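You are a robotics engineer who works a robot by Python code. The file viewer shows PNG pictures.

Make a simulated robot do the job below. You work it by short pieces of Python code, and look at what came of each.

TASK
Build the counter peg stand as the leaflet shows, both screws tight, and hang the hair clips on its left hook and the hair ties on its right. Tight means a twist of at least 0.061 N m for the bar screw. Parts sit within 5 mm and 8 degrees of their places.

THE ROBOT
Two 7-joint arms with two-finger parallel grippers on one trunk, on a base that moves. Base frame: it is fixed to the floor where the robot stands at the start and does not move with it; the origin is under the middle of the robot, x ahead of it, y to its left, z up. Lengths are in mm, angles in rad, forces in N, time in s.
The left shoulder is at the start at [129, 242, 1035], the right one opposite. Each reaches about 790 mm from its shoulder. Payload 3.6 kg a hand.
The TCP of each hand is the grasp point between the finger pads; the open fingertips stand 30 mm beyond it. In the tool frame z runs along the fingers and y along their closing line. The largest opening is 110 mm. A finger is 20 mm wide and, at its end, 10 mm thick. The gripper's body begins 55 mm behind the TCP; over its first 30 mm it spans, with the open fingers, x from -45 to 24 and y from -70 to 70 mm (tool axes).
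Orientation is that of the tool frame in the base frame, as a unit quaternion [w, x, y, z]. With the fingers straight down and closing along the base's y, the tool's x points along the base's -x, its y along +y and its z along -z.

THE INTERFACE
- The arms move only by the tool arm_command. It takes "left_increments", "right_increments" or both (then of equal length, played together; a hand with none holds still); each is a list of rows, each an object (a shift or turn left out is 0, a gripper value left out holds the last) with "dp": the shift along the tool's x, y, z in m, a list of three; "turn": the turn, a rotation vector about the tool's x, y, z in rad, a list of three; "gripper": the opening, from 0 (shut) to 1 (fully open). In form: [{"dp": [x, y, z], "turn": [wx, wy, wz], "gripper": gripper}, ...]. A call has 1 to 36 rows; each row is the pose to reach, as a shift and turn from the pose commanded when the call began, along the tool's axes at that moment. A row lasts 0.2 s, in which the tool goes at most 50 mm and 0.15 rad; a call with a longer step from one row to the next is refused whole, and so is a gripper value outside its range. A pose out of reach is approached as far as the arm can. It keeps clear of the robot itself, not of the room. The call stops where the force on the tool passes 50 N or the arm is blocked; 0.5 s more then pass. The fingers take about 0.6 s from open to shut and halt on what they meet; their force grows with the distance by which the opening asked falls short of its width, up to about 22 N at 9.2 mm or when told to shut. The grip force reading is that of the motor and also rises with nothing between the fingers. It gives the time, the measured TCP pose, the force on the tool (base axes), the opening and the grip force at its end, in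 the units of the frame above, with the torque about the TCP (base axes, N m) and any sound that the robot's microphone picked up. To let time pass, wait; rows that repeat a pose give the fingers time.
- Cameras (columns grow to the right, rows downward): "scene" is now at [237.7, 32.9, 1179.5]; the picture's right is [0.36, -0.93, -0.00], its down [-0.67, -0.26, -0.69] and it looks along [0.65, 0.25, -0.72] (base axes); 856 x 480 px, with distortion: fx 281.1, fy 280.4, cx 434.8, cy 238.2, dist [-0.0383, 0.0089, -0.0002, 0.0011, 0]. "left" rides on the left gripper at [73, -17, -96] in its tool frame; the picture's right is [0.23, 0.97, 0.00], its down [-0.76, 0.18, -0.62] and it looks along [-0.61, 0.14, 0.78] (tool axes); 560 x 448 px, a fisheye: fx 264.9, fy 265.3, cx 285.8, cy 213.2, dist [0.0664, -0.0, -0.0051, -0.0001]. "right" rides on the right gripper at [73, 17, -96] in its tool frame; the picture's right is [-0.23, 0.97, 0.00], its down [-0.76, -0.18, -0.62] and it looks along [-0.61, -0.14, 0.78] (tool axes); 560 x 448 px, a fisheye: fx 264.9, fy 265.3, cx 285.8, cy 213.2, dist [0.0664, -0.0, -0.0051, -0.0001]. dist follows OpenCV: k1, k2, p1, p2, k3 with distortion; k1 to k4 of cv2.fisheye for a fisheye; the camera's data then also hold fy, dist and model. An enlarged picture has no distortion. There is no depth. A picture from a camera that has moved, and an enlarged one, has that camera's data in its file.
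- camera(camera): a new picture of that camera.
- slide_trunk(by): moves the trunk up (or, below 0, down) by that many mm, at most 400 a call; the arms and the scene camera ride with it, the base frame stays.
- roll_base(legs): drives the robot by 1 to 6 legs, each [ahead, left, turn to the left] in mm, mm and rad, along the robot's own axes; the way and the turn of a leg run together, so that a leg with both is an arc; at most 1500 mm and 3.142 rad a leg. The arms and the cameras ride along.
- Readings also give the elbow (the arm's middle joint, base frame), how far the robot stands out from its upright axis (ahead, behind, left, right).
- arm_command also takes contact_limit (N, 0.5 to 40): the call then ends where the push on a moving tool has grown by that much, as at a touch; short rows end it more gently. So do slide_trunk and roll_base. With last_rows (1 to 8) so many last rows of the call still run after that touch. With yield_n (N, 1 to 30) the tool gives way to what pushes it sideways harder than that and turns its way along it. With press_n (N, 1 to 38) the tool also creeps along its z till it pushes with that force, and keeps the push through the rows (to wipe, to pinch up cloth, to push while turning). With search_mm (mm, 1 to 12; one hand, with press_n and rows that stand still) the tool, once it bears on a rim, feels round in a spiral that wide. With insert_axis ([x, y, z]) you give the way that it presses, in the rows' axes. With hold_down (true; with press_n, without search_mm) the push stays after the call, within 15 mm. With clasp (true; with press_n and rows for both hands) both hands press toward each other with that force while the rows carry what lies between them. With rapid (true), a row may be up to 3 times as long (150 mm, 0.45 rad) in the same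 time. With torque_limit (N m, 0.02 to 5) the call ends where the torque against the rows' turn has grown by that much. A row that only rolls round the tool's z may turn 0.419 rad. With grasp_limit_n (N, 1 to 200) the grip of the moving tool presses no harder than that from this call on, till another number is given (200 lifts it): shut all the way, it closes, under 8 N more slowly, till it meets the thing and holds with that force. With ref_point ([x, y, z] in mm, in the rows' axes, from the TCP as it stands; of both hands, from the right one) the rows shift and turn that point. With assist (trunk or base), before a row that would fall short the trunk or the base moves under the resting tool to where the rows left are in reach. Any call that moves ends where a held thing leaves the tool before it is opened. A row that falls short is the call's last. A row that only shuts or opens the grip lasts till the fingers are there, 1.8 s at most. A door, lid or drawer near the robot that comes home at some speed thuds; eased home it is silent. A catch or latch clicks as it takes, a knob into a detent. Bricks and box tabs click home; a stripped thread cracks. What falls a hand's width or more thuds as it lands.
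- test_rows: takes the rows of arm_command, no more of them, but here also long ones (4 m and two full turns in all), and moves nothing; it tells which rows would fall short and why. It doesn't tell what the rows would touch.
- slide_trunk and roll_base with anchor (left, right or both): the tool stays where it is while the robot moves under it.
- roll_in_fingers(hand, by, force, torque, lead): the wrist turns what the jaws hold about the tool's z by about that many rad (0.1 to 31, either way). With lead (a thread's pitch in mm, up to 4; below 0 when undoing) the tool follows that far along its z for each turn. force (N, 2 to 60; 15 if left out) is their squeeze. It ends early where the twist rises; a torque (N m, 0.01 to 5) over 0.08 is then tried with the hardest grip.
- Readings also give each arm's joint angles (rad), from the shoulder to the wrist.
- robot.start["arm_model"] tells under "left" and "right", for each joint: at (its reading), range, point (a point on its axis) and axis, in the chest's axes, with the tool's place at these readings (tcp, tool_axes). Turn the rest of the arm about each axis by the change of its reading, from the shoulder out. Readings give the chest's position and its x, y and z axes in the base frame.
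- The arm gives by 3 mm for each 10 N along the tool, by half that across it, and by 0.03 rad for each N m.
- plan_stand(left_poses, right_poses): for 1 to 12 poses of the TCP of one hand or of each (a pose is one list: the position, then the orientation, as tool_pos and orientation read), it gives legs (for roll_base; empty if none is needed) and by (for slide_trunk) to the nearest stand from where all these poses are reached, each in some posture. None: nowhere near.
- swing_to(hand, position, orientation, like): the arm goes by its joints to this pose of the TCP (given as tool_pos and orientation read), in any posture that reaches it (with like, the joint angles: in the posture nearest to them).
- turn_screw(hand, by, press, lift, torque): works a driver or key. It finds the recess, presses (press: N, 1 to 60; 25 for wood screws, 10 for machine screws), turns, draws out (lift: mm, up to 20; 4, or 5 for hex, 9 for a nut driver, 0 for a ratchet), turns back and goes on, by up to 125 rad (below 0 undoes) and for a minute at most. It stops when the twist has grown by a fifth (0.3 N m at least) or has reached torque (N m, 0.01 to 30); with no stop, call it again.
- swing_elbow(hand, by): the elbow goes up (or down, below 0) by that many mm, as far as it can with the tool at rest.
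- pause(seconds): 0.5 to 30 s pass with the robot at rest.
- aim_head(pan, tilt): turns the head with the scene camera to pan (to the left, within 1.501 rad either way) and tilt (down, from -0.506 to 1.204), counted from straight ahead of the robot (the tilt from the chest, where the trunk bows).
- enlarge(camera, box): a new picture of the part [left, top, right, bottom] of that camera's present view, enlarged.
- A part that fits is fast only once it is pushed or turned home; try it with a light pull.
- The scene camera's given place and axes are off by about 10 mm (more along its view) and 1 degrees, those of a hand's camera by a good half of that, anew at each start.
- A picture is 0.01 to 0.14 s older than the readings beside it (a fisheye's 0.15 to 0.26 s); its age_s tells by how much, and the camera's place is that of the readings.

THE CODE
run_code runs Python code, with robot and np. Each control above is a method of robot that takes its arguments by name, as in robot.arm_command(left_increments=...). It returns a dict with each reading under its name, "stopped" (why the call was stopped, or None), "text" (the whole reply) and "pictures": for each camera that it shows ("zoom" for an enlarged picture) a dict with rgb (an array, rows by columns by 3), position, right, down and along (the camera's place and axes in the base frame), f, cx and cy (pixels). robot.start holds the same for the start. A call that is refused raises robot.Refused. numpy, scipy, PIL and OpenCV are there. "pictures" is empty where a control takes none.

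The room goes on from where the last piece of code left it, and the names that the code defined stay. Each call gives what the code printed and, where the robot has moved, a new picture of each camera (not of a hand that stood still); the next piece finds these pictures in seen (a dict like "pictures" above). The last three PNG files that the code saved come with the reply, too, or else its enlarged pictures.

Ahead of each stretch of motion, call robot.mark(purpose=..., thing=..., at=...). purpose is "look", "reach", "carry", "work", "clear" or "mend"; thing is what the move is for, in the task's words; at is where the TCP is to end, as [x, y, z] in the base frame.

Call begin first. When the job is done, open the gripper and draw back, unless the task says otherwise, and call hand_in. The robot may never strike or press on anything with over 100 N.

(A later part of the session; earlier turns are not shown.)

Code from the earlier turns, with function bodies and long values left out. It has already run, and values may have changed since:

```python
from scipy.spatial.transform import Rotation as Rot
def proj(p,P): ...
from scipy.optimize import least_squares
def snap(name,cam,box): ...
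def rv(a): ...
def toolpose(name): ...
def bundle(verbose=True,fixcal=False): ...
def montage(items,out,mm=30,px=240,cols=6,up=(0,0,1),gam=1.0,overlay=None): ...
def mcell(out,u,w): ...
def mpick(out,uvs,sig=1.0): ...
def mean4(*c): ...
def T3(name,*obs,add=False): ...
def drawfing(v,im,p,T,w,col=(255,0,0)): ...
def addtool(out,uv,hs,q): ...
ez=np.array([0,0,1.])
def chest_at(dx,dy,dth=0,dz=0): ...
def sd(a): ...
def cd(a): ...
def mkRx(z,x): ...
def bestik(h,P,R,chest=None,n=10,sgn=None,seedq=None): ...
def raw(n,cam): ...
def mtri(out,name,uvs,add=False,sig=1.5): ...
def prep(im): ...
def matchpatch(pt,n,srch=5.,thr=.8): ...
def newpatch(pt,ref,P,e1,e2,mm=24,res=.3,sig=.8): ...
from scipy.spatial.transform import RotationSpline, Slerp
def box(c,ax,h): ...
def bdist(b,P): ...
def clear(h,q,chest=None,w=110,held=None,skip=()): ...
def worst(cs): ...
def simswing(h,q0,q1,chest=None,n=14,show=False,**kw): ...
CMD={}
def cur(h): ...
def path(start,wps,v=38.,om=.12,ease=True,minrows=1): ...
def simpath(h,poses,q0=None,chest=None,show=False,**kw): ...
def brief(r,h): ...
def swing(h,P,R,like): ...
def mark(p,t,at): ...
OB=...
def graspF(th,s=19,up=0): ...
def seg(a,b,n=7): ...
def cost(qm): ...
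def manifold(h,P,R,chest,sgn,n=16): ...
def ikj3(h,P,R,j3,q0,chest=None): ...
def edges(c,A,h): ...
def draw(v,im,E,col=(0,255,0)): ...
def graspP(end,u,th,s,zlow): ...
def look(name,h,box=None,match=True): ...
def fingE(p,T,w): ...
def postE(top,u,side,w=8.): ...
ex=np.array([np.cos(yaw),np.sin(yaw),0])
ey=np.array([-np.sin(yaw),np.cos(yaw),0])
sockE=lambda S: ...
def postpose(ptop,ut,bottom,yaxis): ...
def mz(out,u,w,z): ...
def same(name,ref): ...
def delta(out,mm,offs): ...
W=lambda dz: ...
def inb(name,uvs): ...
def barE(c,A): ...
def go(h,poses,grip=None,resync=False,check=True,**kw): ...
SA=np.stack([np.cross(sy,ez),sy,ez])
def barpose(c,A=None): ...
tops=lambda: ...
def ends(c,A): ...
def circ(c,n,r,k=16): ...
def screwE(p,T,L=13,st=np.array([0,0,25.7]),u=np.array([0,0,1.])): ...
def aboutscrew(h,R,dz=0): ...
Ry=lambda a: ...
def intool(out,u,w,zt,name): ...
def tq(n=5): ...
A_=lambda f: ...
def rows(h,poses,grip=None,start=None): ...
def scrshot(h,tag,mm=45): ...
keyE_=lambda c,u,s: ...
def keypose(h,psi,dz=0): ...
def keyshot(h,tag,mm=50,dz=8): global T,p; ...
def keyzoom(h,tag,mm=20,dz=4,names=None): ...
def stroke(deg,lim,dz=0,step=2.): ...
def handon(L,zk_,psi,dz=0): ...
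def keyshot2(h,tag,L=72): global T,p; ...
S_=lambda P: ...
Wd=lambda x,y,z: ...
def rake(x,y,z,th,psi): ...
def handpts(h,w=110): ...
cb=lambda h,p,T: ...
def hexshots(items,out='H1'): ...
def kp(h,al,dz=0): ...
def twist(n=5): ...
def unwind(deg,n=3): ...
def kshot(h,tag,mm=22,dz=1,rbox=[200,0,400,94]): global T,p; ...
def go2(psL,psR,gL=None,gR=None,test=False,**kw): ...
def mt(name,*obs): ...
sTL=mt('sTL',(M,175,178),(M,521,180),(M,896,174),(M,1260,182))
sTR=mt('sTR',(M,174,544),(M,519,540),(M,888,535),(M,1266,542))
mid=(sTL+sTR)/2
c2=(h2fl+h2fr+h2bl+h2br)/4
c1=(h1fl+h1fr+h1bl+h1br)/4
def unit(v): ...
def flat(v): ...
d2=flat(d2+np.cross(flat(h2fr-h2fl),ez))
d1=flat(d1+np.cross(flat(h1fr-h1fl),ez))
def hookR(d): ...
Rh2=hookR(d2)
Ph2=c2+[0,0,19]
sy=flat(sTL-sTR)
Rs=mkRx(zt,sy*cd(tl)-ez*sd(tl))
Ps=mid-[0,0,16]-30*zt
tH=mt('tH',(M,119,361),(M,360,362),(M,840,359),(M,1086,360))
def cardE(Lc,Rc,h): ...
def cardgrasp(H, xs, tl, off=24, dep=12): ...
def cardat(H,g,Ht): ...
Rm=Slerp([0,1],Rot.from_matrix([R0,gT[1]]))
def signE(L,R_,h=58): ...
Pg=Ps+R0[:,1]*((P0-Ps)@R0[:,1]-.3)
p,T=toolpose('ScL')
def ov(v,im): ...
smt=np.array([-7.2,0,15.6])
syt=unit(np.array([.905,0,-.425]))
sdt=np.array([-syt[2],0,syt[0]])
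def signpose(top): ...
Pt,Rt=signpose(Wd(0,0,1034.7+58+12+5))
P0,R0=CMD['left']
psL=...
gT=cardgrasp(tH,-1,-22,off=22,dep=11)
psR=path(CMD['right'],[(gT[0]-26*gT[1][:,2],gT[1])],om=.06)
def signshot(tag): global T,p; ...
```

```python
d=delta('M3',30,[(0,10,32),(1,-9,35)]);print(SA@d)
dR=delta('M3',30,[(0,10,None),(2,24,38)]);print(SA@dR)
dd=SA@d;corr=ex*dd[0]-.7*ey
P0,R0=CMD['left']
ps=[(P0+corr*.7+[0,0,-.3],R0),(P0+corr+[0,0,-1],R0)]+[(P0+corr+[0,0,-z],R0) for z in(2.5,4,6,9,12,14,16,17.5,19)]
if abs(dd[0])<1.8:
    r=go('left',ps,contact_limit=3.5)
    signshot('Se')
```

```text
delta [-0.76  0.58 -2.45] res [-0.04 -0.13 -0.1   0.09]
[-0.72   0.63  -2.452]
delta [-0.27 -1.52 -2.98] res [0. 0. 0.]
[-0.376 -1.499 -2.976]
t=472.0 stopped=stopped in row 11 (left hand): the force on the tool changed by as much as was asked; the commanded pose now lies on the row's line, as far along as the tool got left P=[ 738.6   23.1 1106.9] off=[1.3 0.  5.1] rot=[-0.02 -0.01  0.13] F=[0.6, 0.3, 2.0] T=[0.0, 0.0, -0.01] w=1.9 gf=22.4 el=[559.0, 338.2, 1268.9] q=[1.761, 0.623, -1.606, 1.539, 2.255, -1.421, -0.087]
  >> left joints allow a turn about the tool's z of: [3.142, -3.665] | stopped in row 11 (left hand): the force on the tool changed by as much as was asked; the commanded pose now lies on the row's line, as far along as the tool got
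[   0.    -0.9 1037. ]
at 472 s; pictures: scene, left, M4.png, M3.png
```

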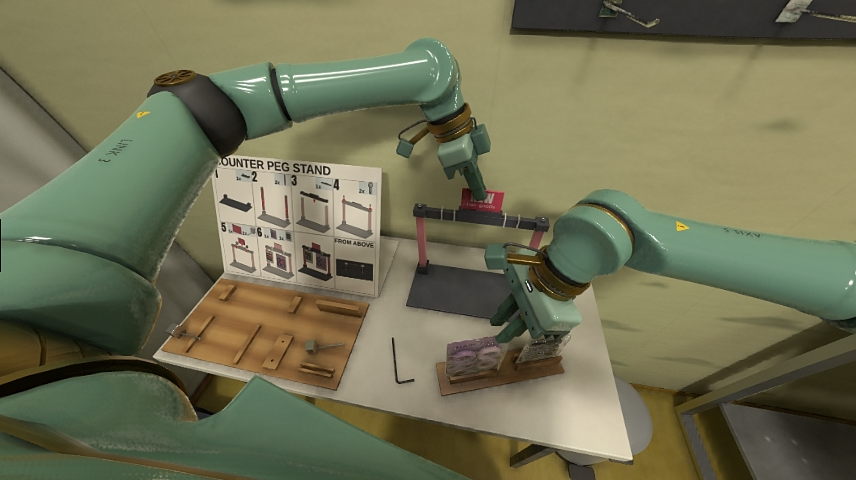

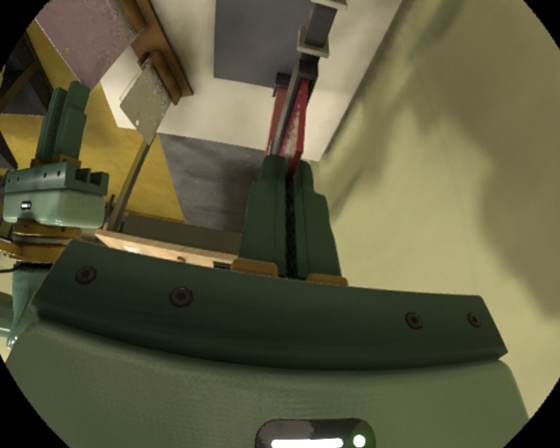

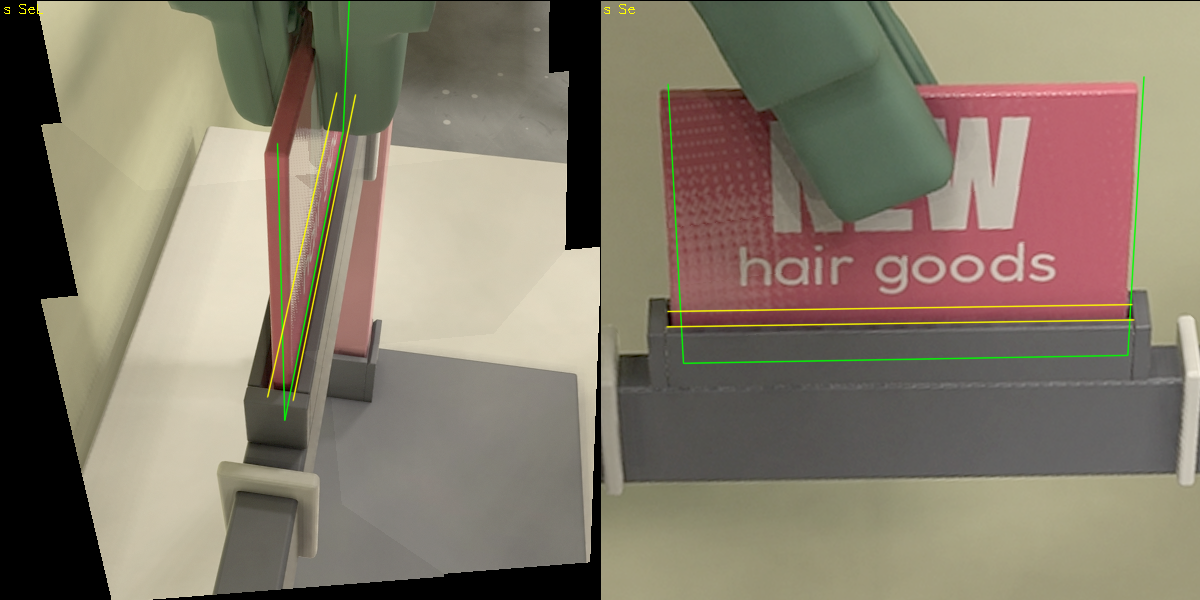

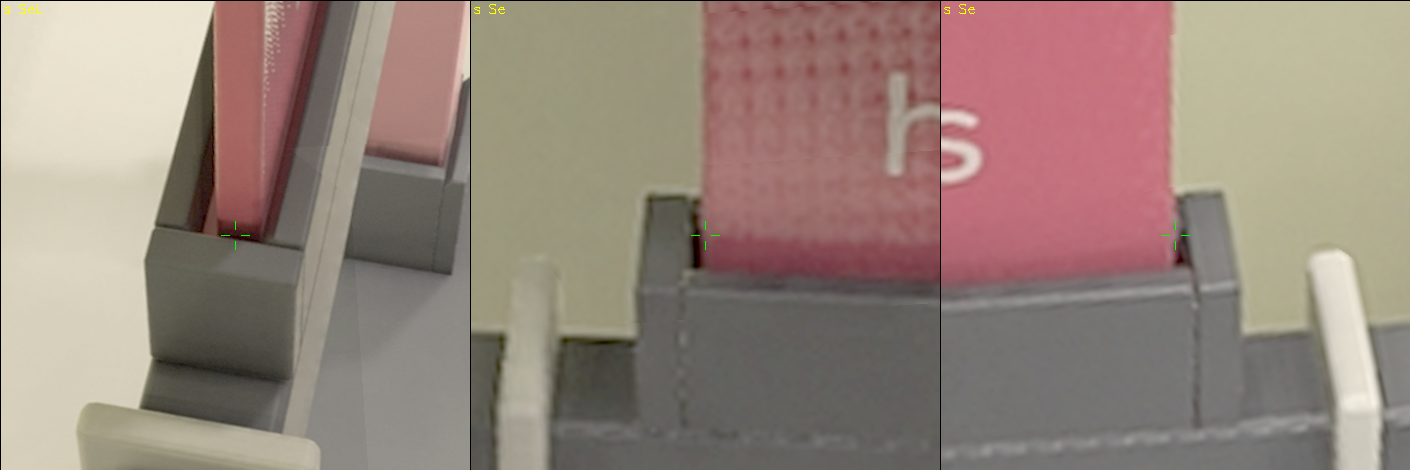

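```python
mark('clear','sign',CMD['left'][0]-30*CMD['left'][1][:,2])
r=go('left',[CMD['left']],grip=18)
P0,R0=CMD['left'];Rm=Slerp([0,1],Rot.from_matrix([R0,Rh2]));f=lambda t:Rm(t).as_matrix()
psL=path((P0,R0),[(P0-30*R0[:,2],R0),(P0+[-45,55,36],f(.08)),(np.array([590,230,1100.]),f(.4)),(np.array([500,420,1010.]),f(.75)),(Ph2+[6,-22,62],Rh2),(Ph2+[0,0,20],Rh2)],v=44)
print(len(psL));q=simpath('left',psL,w=32);print(q)
mark('reach','hook',Ph2)
r=go('left',psL,grip=[18]*3+[32]*(len(psL)-3))
def hookE(c,d,rod=True):
    w_=np.cross(ez,d);E=[]
    T4=[c+a*8.1*d+b*9.85*w_ for a,b in((1,1),(1,-1),(-1,-1),(-1,1))]
    E=[(T4[i],T4[(i+1)%4]) for i in range(4)]+[(t,t-26.5*ez) for t in T4]
    if rod: E.append((c+8.1*d-20.2*ez,c+66*d-14*ez))
    return E
look('HdL','left',[220,60,360,220],False);snap('Hd','scene',[130,290,270,370]);snap('Sf','scene',[400,160,560,250])
p,T=toolpose('HdL')
def ov(v,im):
    draw(v,im,hookE(c2,d2));draw(v,im,[(p+T@[-10,s*16,30],p+T@[10,s*16,30]) for s in(-1,1)],(255,255,0))
montage([('h',n,c2-[0,0,5]) for n in('HdL','Hd')]+[('s','Sf',Wd(0,0,1060))],'M3',mm=90,px=480,cols=3,gam=.7,overlay=ov)
print(T.T@(c2-p),T.T@d2)
```

```text
t=472.5 stopped=None left P=[ 737.4   23.6 1104.9] off=[-1.2  0.5 -2. ] rot=[0. 0. 0.] F=[-0.5, 0.5, 0.1] T=[0.02, -0.01, 0.0] w=18.1 gf=0.0 el=[559.0, 338.2, 1268.9] q=[1.759, 0.623, -1.607, 1.541, 2.253, -1.419, -0.086]
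  >> left joints allow a turn about the tool's z of: [3.142, -3.665]
20
sim 20 rows err 0.0 margin 0.17 {'upper': (188, 'shelf', 19), 'fore': (62, 'wall', 0), 'wrist': (56, 'shelf', 19), 'body': (47, 'wall', 0), 'fing': (14, 'sign', 0)}
[ 2.016  2.124 -2.223  1.64   1.779 -1.467  0.146]
t=477.0 stopped=None left P=[431.7 604.7 890.4] off=[ 0.9  1.8 -0.5] rot=[-0.23  0.23 -0.05] F=[0.6, 0.2, -0.1] T=[0.01, 0.02, 0.03] w=31.8 gf=0.0 el=[175.7, 498.5, 1176.5] q=[2.032, 2.133, -2.215, 1.634, 1.785, -1.494, 0.141]
  >> left joints allow a turn about the tool's z of: [3.142, -2.967]
[ 0.77  -1.752 38.227] [-0.001 -1.     0.004]
at 477 s; pictures: scene, left, M3.png
```

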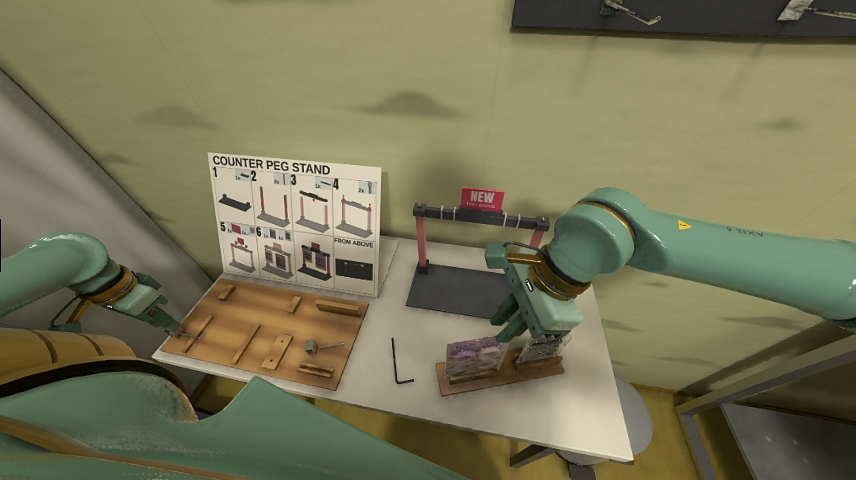

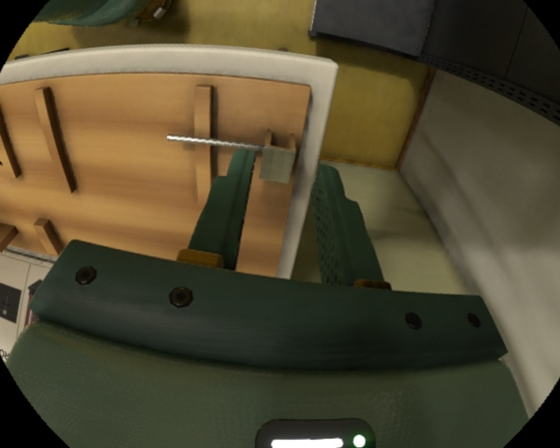

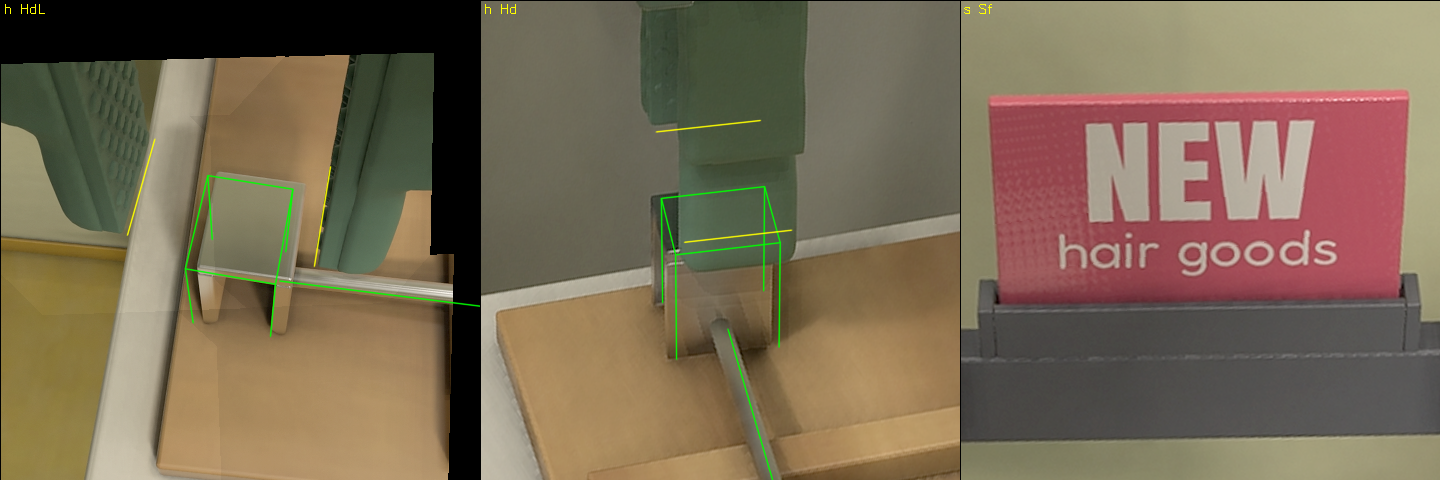

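```python
K='M3'
a=mt('fl',(K,293,278),(K,666,252));b=mt('bl',(K,198,266),(K,651,196))
zz=(a[2]+b[2])/2
pts=[mz(K,u,w,zz) for u,w in((293,278),(198,266),(218,172),(304,184))]
c2n=np.mean(pts,0);d2n=flat(pts[0]-pts[1]+pts[3]-pts[2]);print(c2n,d2n,c2n-c2)
CMD['left']=toolpose('HdL');P0,R0=CMD['left']
Ph2=c2n+[0,0,19.5]
r=go('left',path((P0,R0),[(Ph2+[0,0,11],Rh2),(Ph2,Rh2)],v=6,minrows=4))
r=go('left',[CMD['left']],grip=0)
look('HeL','left',[160,80,360,220],False);snap('He','scene',[130,290,270,370])
p,T=toolpose('HeL')
def ov(v,im): draw(v,im,hookE(c2n,d2))
montage([('h',n,c2n-[0,0,10]) for n in('HeL','He')],'M3',mm=60,px=600,cols=2,gam=.7,overlay=ov)
print(T.T@(c2n-p),T.T@d2)
```

```text
fl [419.4 591.6 856.3] [1. 1.]
bl [419.3 608.1 855.8] [0.8 0.8]
[429.8 600.3 856. ] [ 0.025 -1.     0.   ] [-0.975 -2.55   4.075]
t=478.2 stopped=None left P=[428.3 599.6 874.9] off=[-1.5 -0.7 -0.6] rot=[ 0.34 -0.12 -0.05] F=[0.3, 1.4, 0.5] T=[0.0, 0.03, 0.01] w=31.8 gf=0.2 el=[178.1, 500.2, 1173.3] q=[2.046, 2.136, -2.271, 1.639, 1.738, -1.435, 0.14]
  >> left joints allow a turn about the tool's z of: [3.142, -2.967]
t=478.8 stopped=None left P=[428.6 599.7 875.2] off=[-1.2 -0.6 -0.3] rot=[ 0.34 -0.12 -0.16] F=[-1.1, 0.6, 0.9] T=[-0.03, 0.02, 0.01] w=16.0 gf=22.1 el=[178.1, 500.2, 1173.3] q=[2.044, 2.135, -2.271, 1.637, 1.742, -1.435, 0.138]
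  >> left joints allow a turn about the tool's z of: [3.142, -2.967]
[-1.115  0.949 19.791] [-0.001 -1.    -0.005]
at 479 s; pictures: scene, left, M3.png
```

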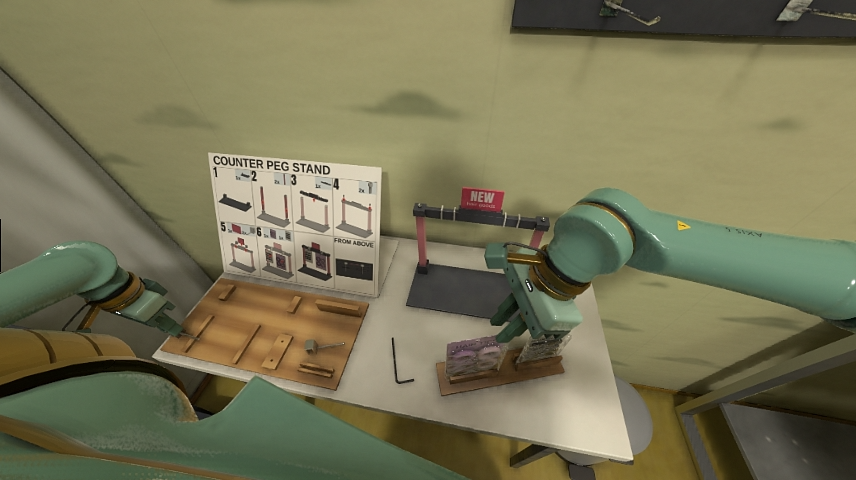

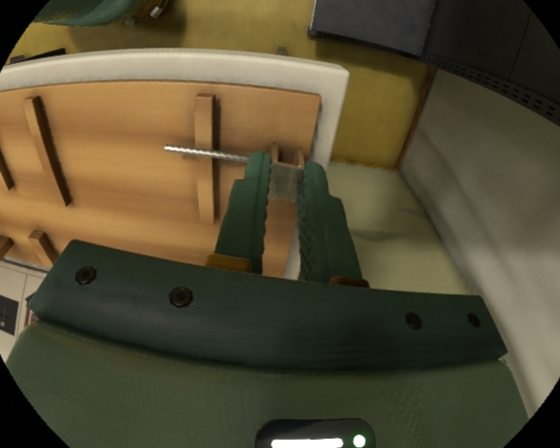

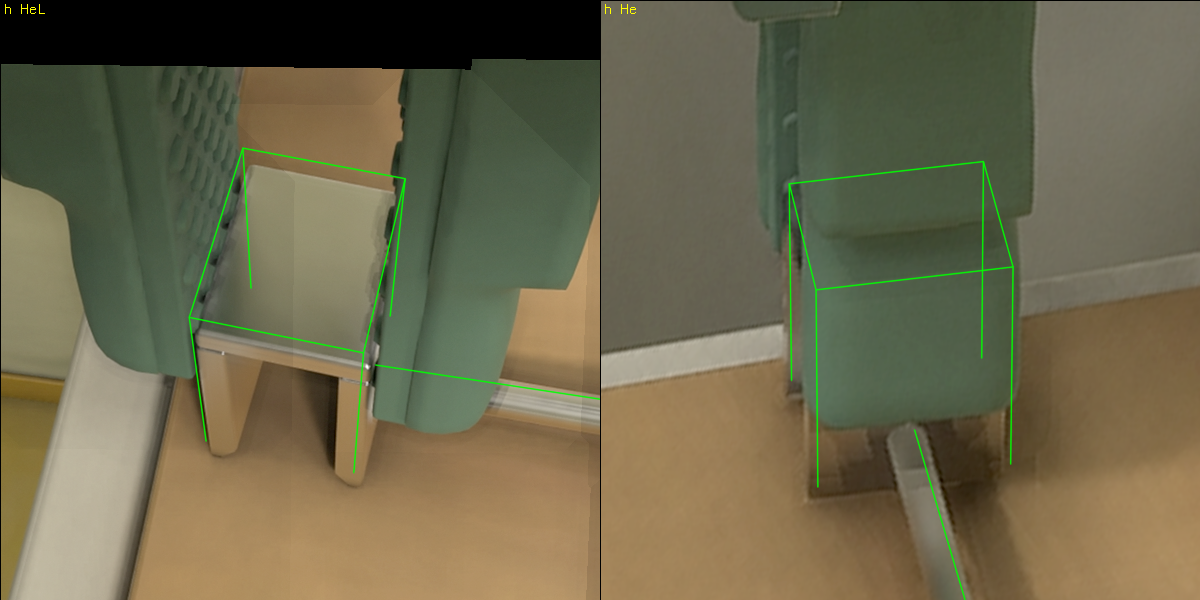

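```python
def fithook(out,name,uvs):
    # uvs: near-back top, near-front top, far-back top, far-front top, back leg tip (near), front leg tip (near)
    p,T=toolpose(name);ob=[mcell(out,u,w) for u,w in uvs]
    Lc=np.array([[9.85,8.1,0],[9.85,-8.1,0],[-9.85,8.1,0],[-9.85,-8.1,0],[9.85,6.8,26.5],[9.85,-6.8,26.5]])
    def f(x):
        W=p+(Lc@rv([0,x[3],0]).T+x[:3])@T.T
        return np.concatenate([proj(o[1],W[i])[0]-np.array(o[2:4]) for i,o in enumerate(ob)]+[[x[3]*200]])
    s=least_squares(f,[0,0,20,0]);print('in hand',s.x[:3].round(2),np.degrees(s.x[3]).round(2),s.fun.round(1));return s.x
xh=fithook('M3','HeL',[(197,332),(372,366),(250,165),(398,193),(222,457),(350,487)])
hkt=np.array([xh[0],0,21.5 if abs(xh[2]-21.5)>2.5 else (xh[2]+21.5)/2]);print(hkt)
Rb=mkRx(-ez,ey)
def hookat(yy,dz): return Wd(0,yy,1034.7+26.5+dz)-Rb@hkt,Rb
Pt,Rt=hookat(-62.1,5)
P0,R0=CMD['left'];Rm=Slerp([0,1],Rot.from_matrix([R0,Rt]));f=lambda t:Rm(t).as_matrix()
psL=path((P0,R0),[(P0+[0,0,25],R0),(P0+[25,-70,90],f(.08)),(np.array([545,310,1060.]),f(.5)),(np.array([630,70,1105.]),f(.9)),(Pt+[-55,0,14],Rt),(Pt+[-12,0,9],Rt),(Pt,Rt)],v=44)
print(len(psL));print(simpath('left',psL,w=16));print([S_(P+R@(hkt+[0,0,26.5])).round(0).tolist() for P,R in psL])
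```

```text
in hand [-0.94  0.32 22.14] 0.69 [-0.6 -0.3 -3.7  1.5 -1.  -0.2 11.   2.7 -0.3 -0.4 -5.6 -3.7  2.4]
[-0.941  0.    21.82 ]
22
sim 22 rows err 0.0 margin 0.17 {'upper': (186, 'shelf', 0), 'fore': (38, 'whook', 19), 'wrist': (43, 'whook', 19), 'body': (48, 'wall', 21), 'fing': (12, 'sign', 20)}
[ 1.727  0.151 -1.552  1.127  2.262 -1.981  0.253]
[[-264.0, 610.0, 842.0], [-262.0, 603.0, 871.0], [-254.0, 572.0, 897.0], [-244.0, 537.0, 918.0], [-233.0, 502.0, 938.0], [-222.0, 467.0, 956.0], [-209.0, 430.0, 972.0], [-197.0, 393.0, 987.0], [-184.0, 356.0, 999.0], [-172.0, 317.0, 1010.0], [-162.0, 278.0, 1020.0], [-151.0, 239.0, 1030.0], [-141.0, 200.0, 1040.0], [-131.0, 160.0, 1048.0], [-121.0, 120.0, 1053.0], [-109.0, 81.0, 1056.0], [-97.0, 41.0, 1057.0], [-88.0, 0.0, 1056.0], [-75.0, -39.0, 1055.0], [-42.0, -59.0, 1053.0], [-11.0, -61.0, 1048.0], [-0.0, -62.0, 1040.0]]
at 479 s; pictures: none, as the robot has not moved
```

```python
def handboxes(h,P,R,w=20):
    sg=1 if h=='right' else -1
    return [box(P+R@[-10.5,0,-85],R.T,np.array([35,70,30.])),box(P+R@[0,0,-12],R.T,np.array([13,w/2+18,43.])),box(P+R@[73,17*sg,-106],R.T,np.array([26,26,26.])),box(P+R@[0,0,-175],R.T,np.array([52,52,62.]))]
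def boxpts(b,n=5):
    g=np.linspace(-1,1,n);X=np.array(np.meshgrid(g,g,g)).reshape(3,-1).T
    return b[0]+(X*b[2])@b[1]
def bd(b,X): return np.linalg.norm(np.maximum(np.abs((X-b[0])@b[1].T)-b[2],0),axis=1).min()
def gap(pl,pr,extra=None):
    A=handboxes('left',*pl);B=handboxes('right',*pr);X=np.vstack([boxpts(a) for a in A])
    g=min(bd(b,X) for b in B)
    return round(g) if extra is None else (round(g),round(min(bd(b,extra) for b in B)))
psL=path((P0,R0),[(P0+[0,0,25],R0),(P0+[25,-70,90],f(.08)),(np.array([555,310,1060.]),f(.5)),(np.array([660,110,1105.]),f(.93)),(Pt-42*ex+62*ey+[0,0,16],Rt),(Pt-32*ex+8*ey+[0,0,13],Rt),(Pt-8*ex+[0,0,8],Rt),(Pt,Rt)],v=44)
print(len(psL));print(simpath('left',psL,w=16))
for P,R in psL[11:]:
    rod=np.array([P+R@(hkt+[0,-s,20-s*.1]) for s in np.linspace(8,68,8)])
    print(S_(P+R@(hkt+[0,0,26.5])).round(0),gap((P,R),CMD['right'],rod))
```

```text
21
sim 21 rows err 0.0 margin 0.2 {'upper': (186, 'shelf', 0), 'fore': (38, 'whook', 19), 'wrist': (43, 'whook', 19), 'body': (48, 'wall', 20), 'fing': (12, 'sign', 18)}
[ 1.743  0.151 -1.581  1.127  2.274 -1.956  0.24 ]
[-127.  234. 1035.] (152, 203)
[-110.  197. 1044.] (124, 172)
[ -93.  159. 1052.] (100, 144)
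[ -77.  120. 1056.] (79, 119)
[ -64.   80. 1057.] (63, 99)
[ -52.   39. 1056.] (54, 75)
[ -42.   -3. 1056.] (42, 47)
[ -36.  -46. 1054.] (35, 34)
[ -11.  -62. 1049.] (53, 52)
[  -0.  -62. 1040.] (62, 62)
at 479 s; pictures: none, as the robot has not moved
```

```python
mark('carry','hook',Pt)
r=go('left',psL)
def hookshot(tag,yy,dz=3):
    global p,T
    look(tag+'L','left',[220,70,360,220],False);snap(tag,'scene',[400,180,560,260])
    p,T=toolpose(tag+'L');c=p+T@hkt
    montage([('h',tag+'L',Wd(0,yy+6,1034.7+dz+4)),('h',tag,Wd(-4,yy,1034.7+dz))],'M3',mm=42,px=700,cols=2,gam=.55)
    print(S_(c))
hookshot('Hf',-62.1)
```

```text
t=483.5 stopped=None left P=[ 740.4  -52.8 1086.8] off=[-3.  -2.5 -1.2] rot=[ 0.08 -0.08 -0.14] F=[0.3, -1.1, 1.9] T=[-0.06, 0.01, 0.01] w=15.9 gf=22.2 el=[587.7, 189.0, 1267.1] q=[1.717, 0.147, -1.566, 1.131, 2.25, -1.958, 0.248]
  >> left joints allow a turn about the tool's z of: [3.665, -3.142]
[  -3.   -65.  1064.9]
at 483 s; pictures: scene, left, M3.png
```

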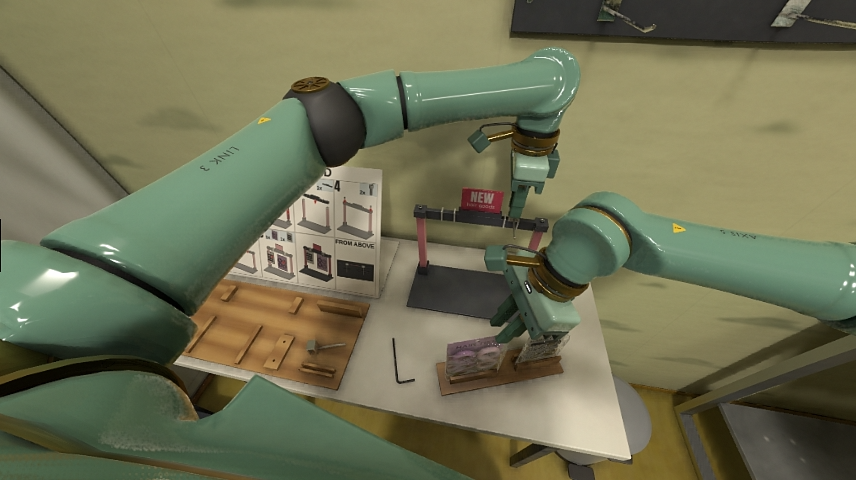

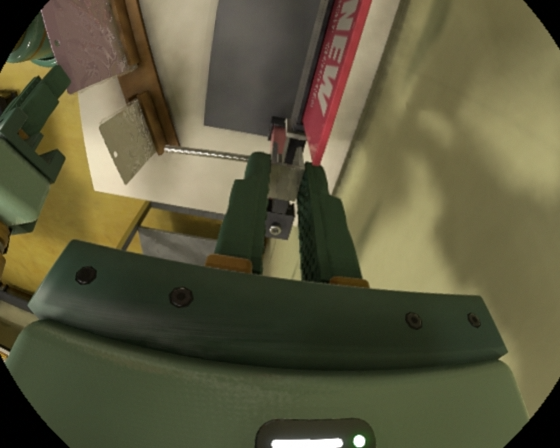

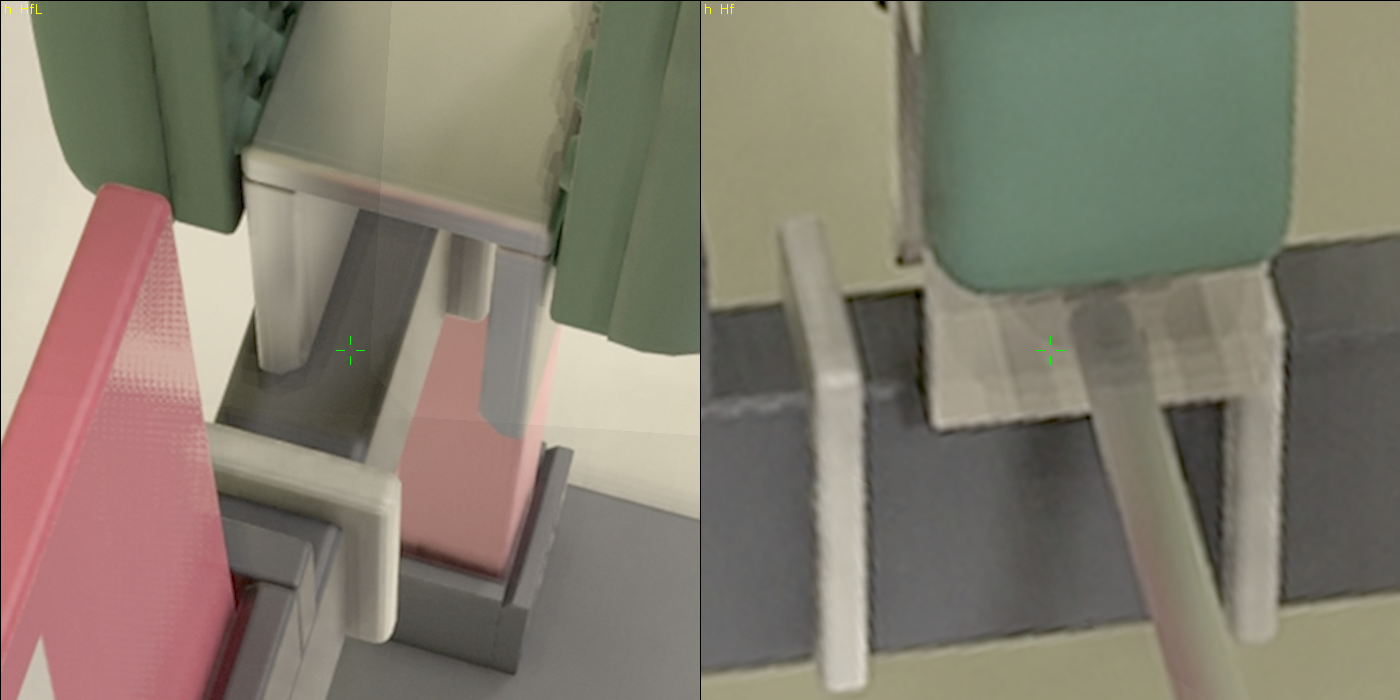

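```python
A1=mt('frontleg',(K,503,435),(K,933,424));A2=mt('backleg',(K,283,372),(K,905,262))
B1=mt('ribtop',(K,392,478),(K,836,378));B2=mt('ribbot',(K,380,636),(K,843,688))
for X in(A1,A2,B1,B2): print(S_(X))
def ov(v,im):
    draw(v,im,[(Wd(s*5,-75,1034.7),Wd(s*5,-48,1034.7)) for s in(-1,1)]+[(Wd(-7,y,1037.7),Wd(7,y,1037.7)) for y in(-47.9,-50.9,-73.4)],(255,255,0))
    draw(v,im,hookE(p+T@hkt,-T[:,1]))
montage([('h','HfL',Wd(0,-56,1041.7)),('h','Hf',Wd(-4,-62,1037.7))],'M4',mm=42,px=700,cols=2,gam=.55,overlay=ov)
```

```text
frontleg [ 732.8  -44.2 1038.5] [0.4 0.4]
backleg [ 746.7  -43.4 1039.2] [0. 0.]
ribtop [ 738.1  -39.1 1038.2] [0.6 0.6]
ribbot [ 738.2  -38.4 1012.4] [0.1 0.1]
[ -10.2  -54.3 1038.5]
[   3.8  -54.6 1039.2]
[  -4.5  -49.6 1038.2]
[  -4.3  -48.9 1012.4]
at 483 s; pictures: M4.png
```

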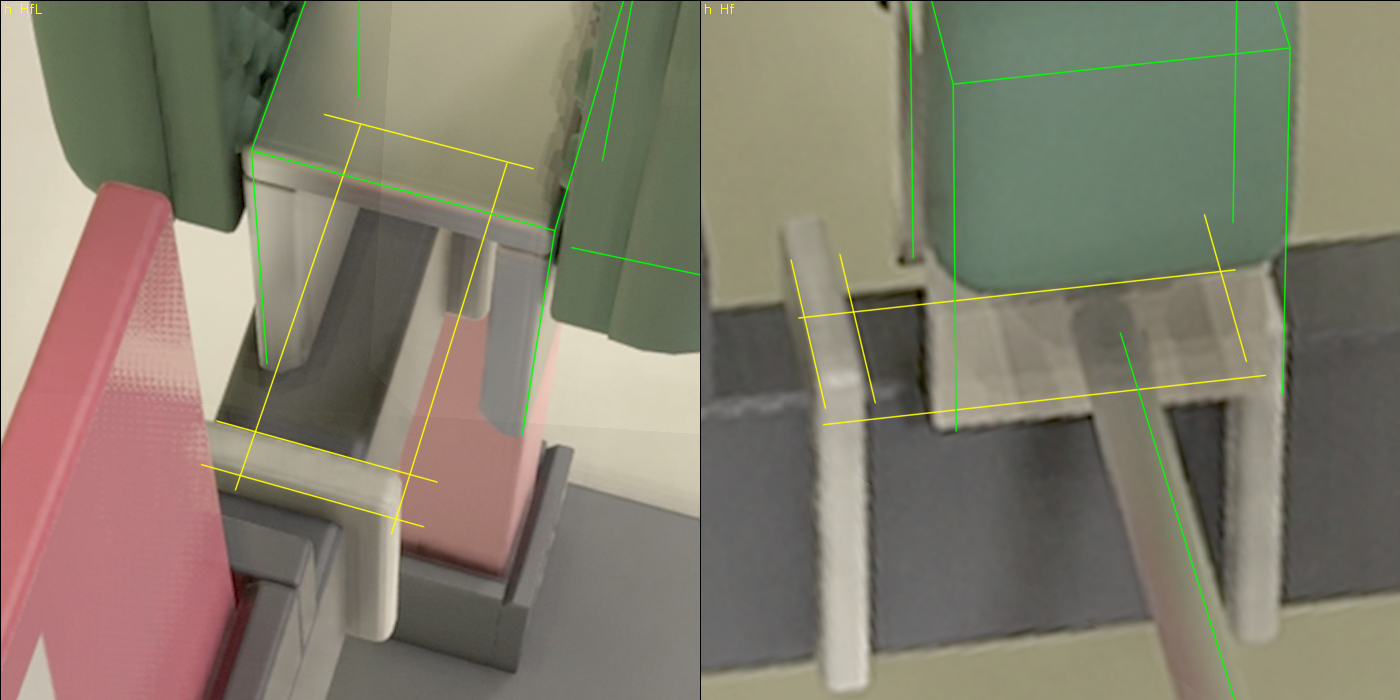

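```python
P0,R0=CMD['left']
r=go('left',[(P0+[0,0,1.5]+.7*ey,R0),(P0+[0,0,1.5]+2*ey+2*ex,R0),(P0+[0,0,1.]+2*ey+4.2*ex,R0)])
hookshot('Hg',-62.1)
```

```text
t=484.3 stopped=None left P=[ 745.5  -49.8 1087.6] off=[-2.  -1.8 -1.4] rot=[0.32 0.01 0.19] F=[0.9, 0.0, -0.7] T=[0.01, 0.05, -0.01] w=15.9 gf=22.0 el=[584.5, 190.6, 1265.4] q=[1.716, 0.145, -1.566, 1.108, 2.25, -1.965, 0.234]
  >> left joints allow a turn about the tool's z of: [3.665, -3.142]
[   1.7  -61.9 1065.4]
at 484 s; pictures: scene, left, M3.png
```

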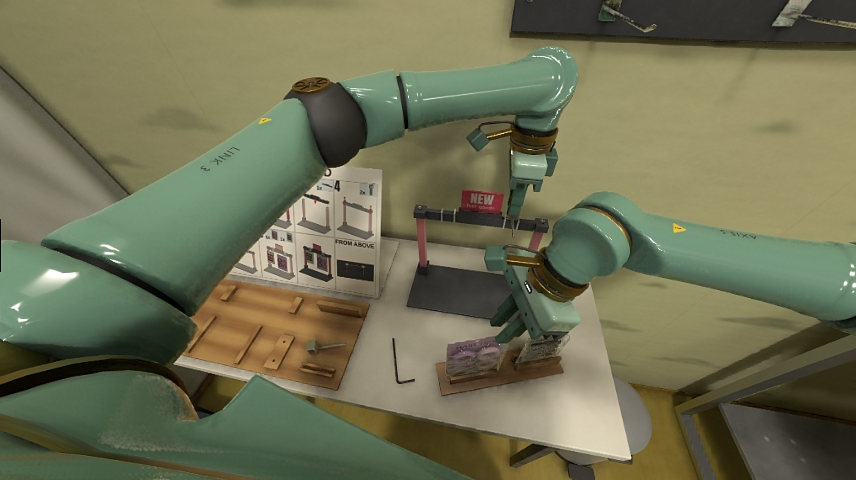

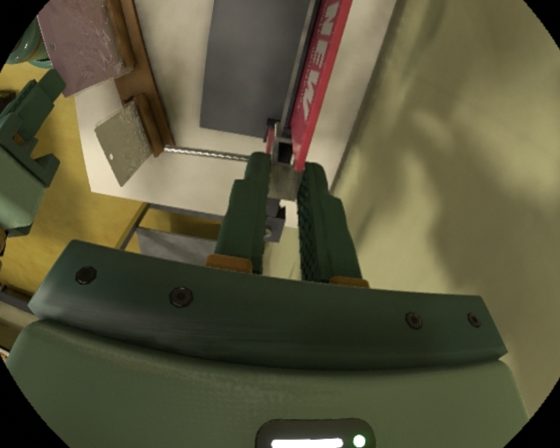

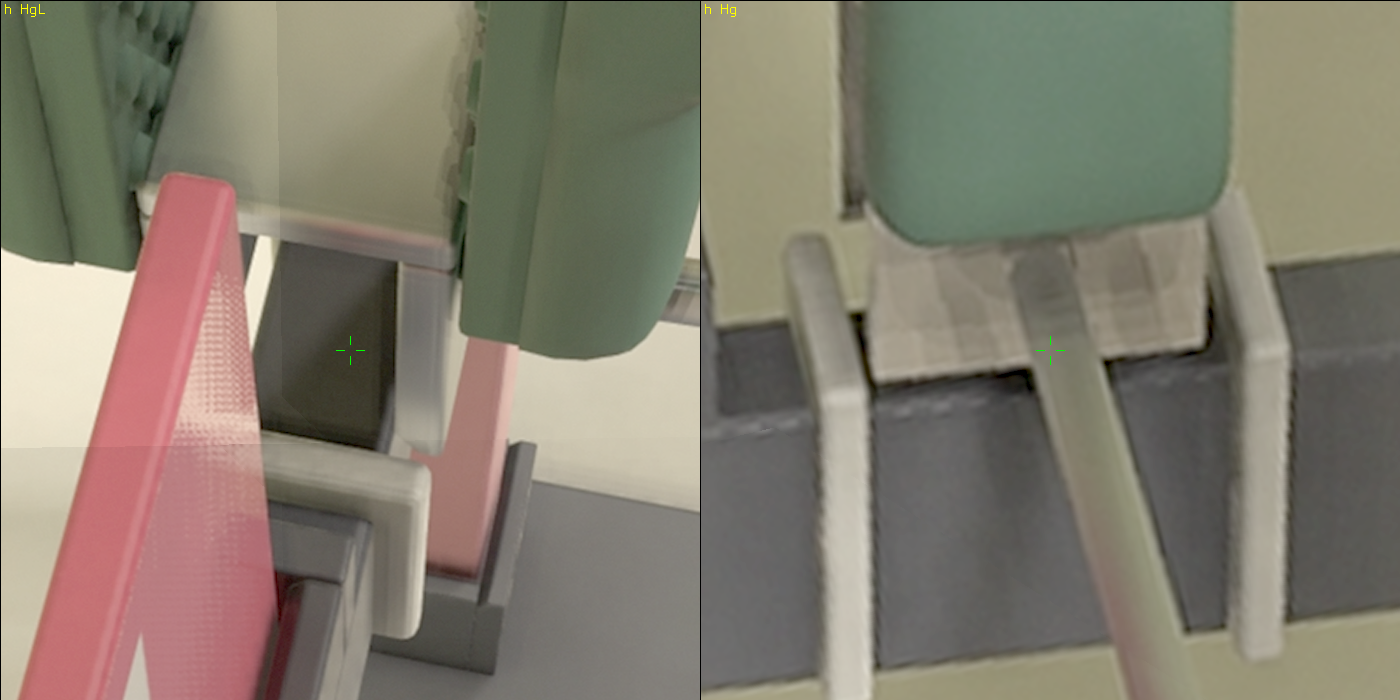

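```python
A1=mt('frontleg',(K,421,450),(K,876,378))
B1=mt('ribtop',(K,422,483),(K,843,398));B2=mt('ribbot',(K,406,633),(K,850,708))
for X in(A1,B1,B2): print(S_(X))
print('leg centre minus rib front',SA@(A1-B1))
```

```text
frontleg [ 737.4  -41.1 1038.4] [0.3 0.3]
ribtop [ 736.8  -39.2 1037.6] [0.5 0.5]
Traceback (most recent call last):
  File "code147", line 2, in <module>
    B1=mt('ribtop',(K,422,483),(K,843,398));B2=mt('ribbot',(K,406,633),(K,850,708))
                                               ~~^^^^^^^^^^^^^^^^^^^^^^^^^^^^^^^^^^
  File "code125", line 4, in mt
    lab,v,a,b=mcell(out,u,w);ob.append((v,a,b))
              ~~~~~^^^^^^^^^
IndexError: list index out of range
at 484 s; pictures: none, as the robot has not moved
```

```python
P0,R0=CMD['left'];corr=-.5*ex-.7*ey
ps=[(P0+corr+[0,0,-z],R0) for z in(1,2.5,4,5.5,8,12,16,20,24,27,29,31,32.5)]
r=go('left',ps,contact_limit=4)
hookshot('Hh',-62.1,-3)
```

```text
t=487.4 stopped=stopped in row 13 (left hand): the force on the tool changed by as much as was asked; the commanded pose now lies on the row's line, as far along as the tool got left P=[ 746.3  -51.6 1059.6] off=[-0.7 -2.9  3.1] rot=[0.32 0.01 0.19] F=[1.0, -0.9, 0.0] T=[-0.02, -0.03, -0.01] w=15.9 gf=21.9 el=[584.6, 191.7, 1250.1] q=[1.663, 0.141, -1.569, 1.107, 2.183, -1.916, 0.209]
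  >> left joints allow a turn about the tool's z of: [3.491, -3.316] | stopped in row 13 (left hand): the force on the tool changed by as much as was asked; the commanded pose now lies on the row's line, as far along as the tool got
[   2.1  -63.5 1037.6]
at 487 s; pictures: scene, left, M3.png
```

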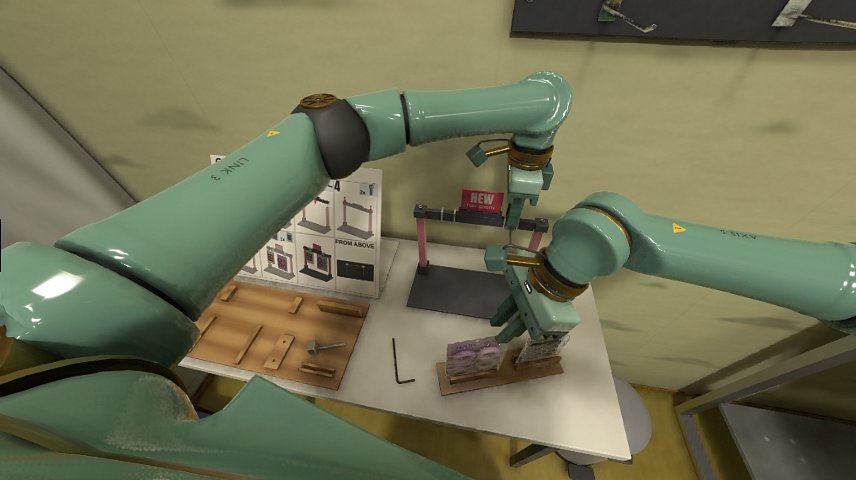

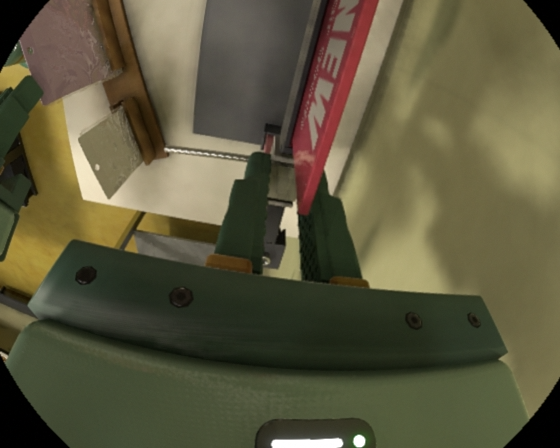

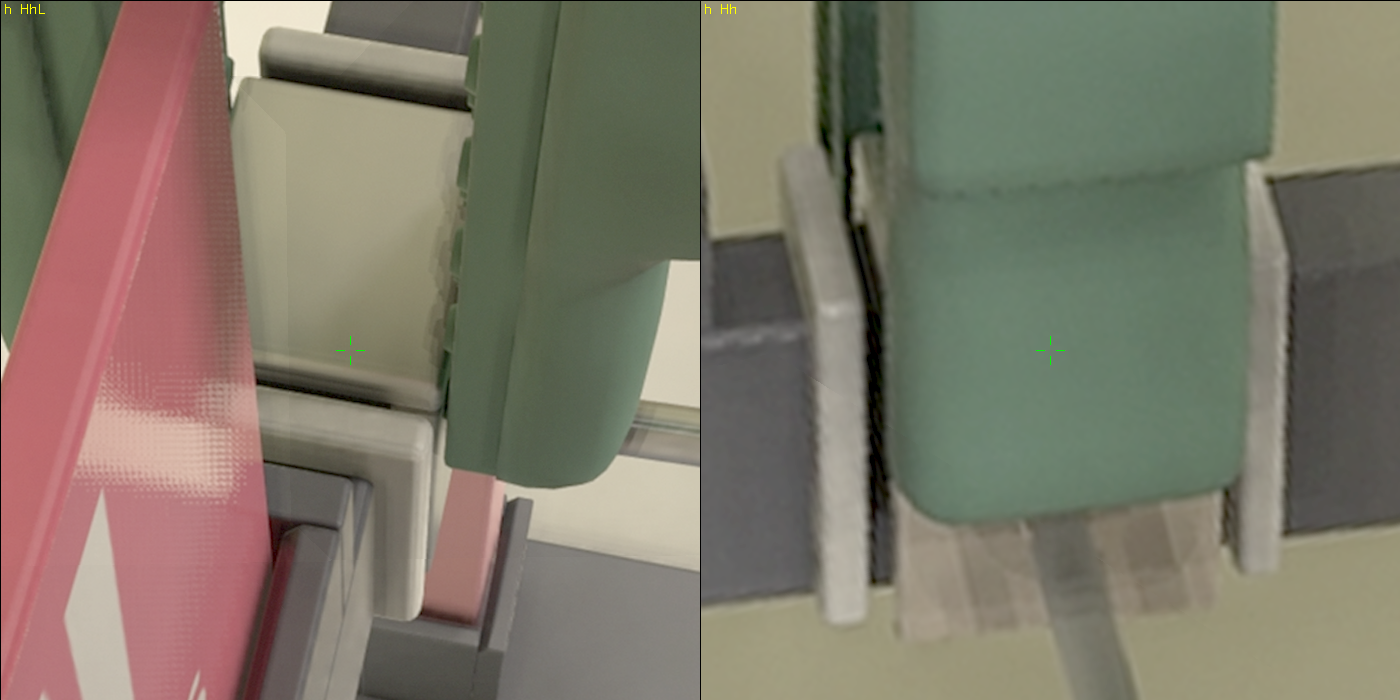

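```python
Rh1=hookR(d1);Ph1=c1+[0,0,21]
P0,R0=CMD['left'];Rm=Slerp([0,1],Rot.from_matrix([R0,Rh1]));f=lambda t:Rm(t).as_matrix()
psL=path((P0,R0),[(P0+[0,0,18],R0),(P0-14*ex+[0,0,36],R0),(P0-42*ex+10*ey+[0,0,44],R0),(P0-52*ex+70*ey+[0,0,48],f(.02)),(np.array([640,135,1085.]),f(.3)),(np.array([550,240,1010.]),f(.7)),(Ph1+[14,-10,60],Rh1),(Ph1+[0,0,18],Rh1)],v=40)
print(len(psL));OB['hookR']=box(Wd(-28,-62,1024),SA,np.array([38,10,14.]));print(simpath('left',psL,w=27,skip=('hookR',)))
print([(S_(P).round(0).tolist(),gap((P,R),CMD['right'])) for P,R in psL])
print(robot.test_rows(left_increments=rows('left',psL))['text'])
```

```text
22
sim 22 rows err 0.0 margin 0.06 {'upper': (191, 'wall', 2), 'fore': (37, 'whook', 1), 'wrist': (42, 'whook', 1), 'body': (34, 'sign', 0), 'fing': (6, 'bar', 0)}
[ 1.477  1.5   -2.117  2.389  1.345 -1.304  1.912]
[([3.0, -63.0, 1073.0], 56), ([-13.0, -63.0, 1096.0], 51), ([-43.0, -44.0, 1105.0], 29), ([-48.0, -5.0, 1107.0], 38), ([-55.0, 30.0, 1107.0], 46), ([-63.0, 60.0, 1103.0], 59), ([-72.0, 88.0, 1097.0], 67), ([-82.0, 113.0, 1090.0], 73), ([-92.0, 136.0, 1083.0], 81), ([-104.0, 157.0, 1075.0], 90), ([-116.0, 176.0, 1064.0], 101), ([-130.0, 194.0, 1052.0], 113), ([-143.0, 211.0, 1039.0], 127), ([-157.0, 227.0, 1026.0], 141), ([-170.0, 240.0, 1012.0], 155), ([-182.0, 252.0, 999.0], 169), ([-194.0, 263.0, 986.0], 182), ([-206.0, 273.0, 972.0], 194), ([-218.0, 282.0, 955.0], 207), ([-229.0, 292.0, 933.0], 222), ([-238.0, 299.0, 906.0], 236), ([-242.0, 302.0, 893.0], 240)]
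every row is in reach
at 487 s; pictures: scene
```

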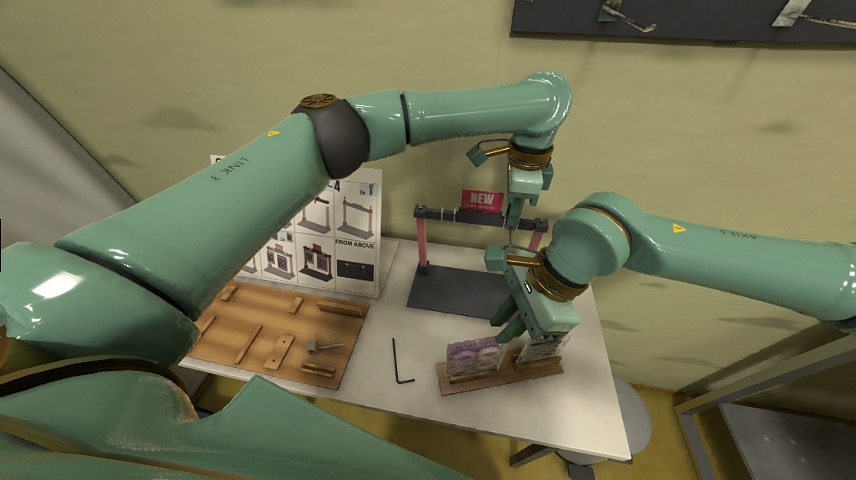

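```python
first=[(P0+[0,0,8],R0),(P0+[0,0,22],R0),(P0-14*ex+[0,0,35],R0),(P0-36*ex+3*ey+[0,0,43],R0),(P0-48*ex+22*ey+[0,0,47],R0)]
psL=first+path(first[-1],[(P0-54*ex+75*ey+[0,0,48],f(.03)),(np.array([640,135,1085.]),f(.3)),(np.array([550,240,1010.]),f(.7)),(Ph1+[14,-10,60],Rh1),(Ph1+[0,0,18],Rh1)],v=40)
print(simpath('left',psL,w=27,skip=('hookR','bar')),[gap((P,R),CMD['right']) for P,R in psL[:8]])
mark('clear','hook',first[1][0])
r=go('left',[CMD['left']],grip=27)
mark('reach','hook',Ph1)
r=go('left',psL,grip=[27]*8+[32]*(len(psL)-8))
look('HiL','left',[180,60,360,220],False);snap('Hi','scene',[240,300,380,380]);snap('Hi2','scene',[400,180,560,260])
p,T=toolpose('HiL')
def ov(v,im):
    draw(v,im,hookE(c1,d1));draw(v,im,[(p+T@[-10,s*16,30],p+T@[10,s*16,30]) for s in(-1,1)],(255,255,0))
montage([('h',n,c1-[0,0,5]) for n in('HiL','Hi')]+[('s','Hi2',Wd(-20,-62,1025))],'M3',mm=80,px=480,cols=3,gam=.7,overlay=ov)
print(T.T@(c1-p),T.T@d1)
```

```text
sim 25 rows err 0.0 margin 0.06 {'upper': (189, 'leaf', 0), 'fore': (35, 'whook', 3), 'wrist': (40, 'whook', 3), 'body': (28, 'sign', 0), 'fing': (10, 'hook1', 24)}
[ 1.475  1.5   -2.114  2.389  1.345 -1.304  1.912] [53, 60, 52, 32, 27, 31, 38, 48]
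t=488.0 stopped=None left P=[ 746.1  -51.7 1059.3] off=[-0.2 -0.1 -0.3] rot=[0. 0. 0.] F=[0.5, 0.9, -0.5] T=[0.01, -0.02, 0.02] w=27.1 gf=0.1 el=[588.0, 189.9, 1250.5] q=[1.663, 0.141, -1.569, 1.108, 2.183, -1.916, 0.211]
  >> left joints allow a turn about the tool's z of: [3.491, -3.316]
t=493.4 stopped=None left P=[475.2 296.2 890.7] off=[-0.6  1.9 -2.6] rot=[ 0.11  0.02 -0.26] F=[0.1, 0.0, -0.8] T=[0.02, 0.0, -0.01] w=32.2 gf=0.1 el=[352.7, 513.9, 1225.4] q=[1.422, 1.501, -2.066, 2.386, 1.337, -1.302, 1.904]
  >> left joints allow a turn about the tool's z of: [4.887, -1.047]
[ 0.344 -1.548 36.278] [-0.005 -1.    -0.001]
at 493 s; pictures: scene, left, M3.png
```

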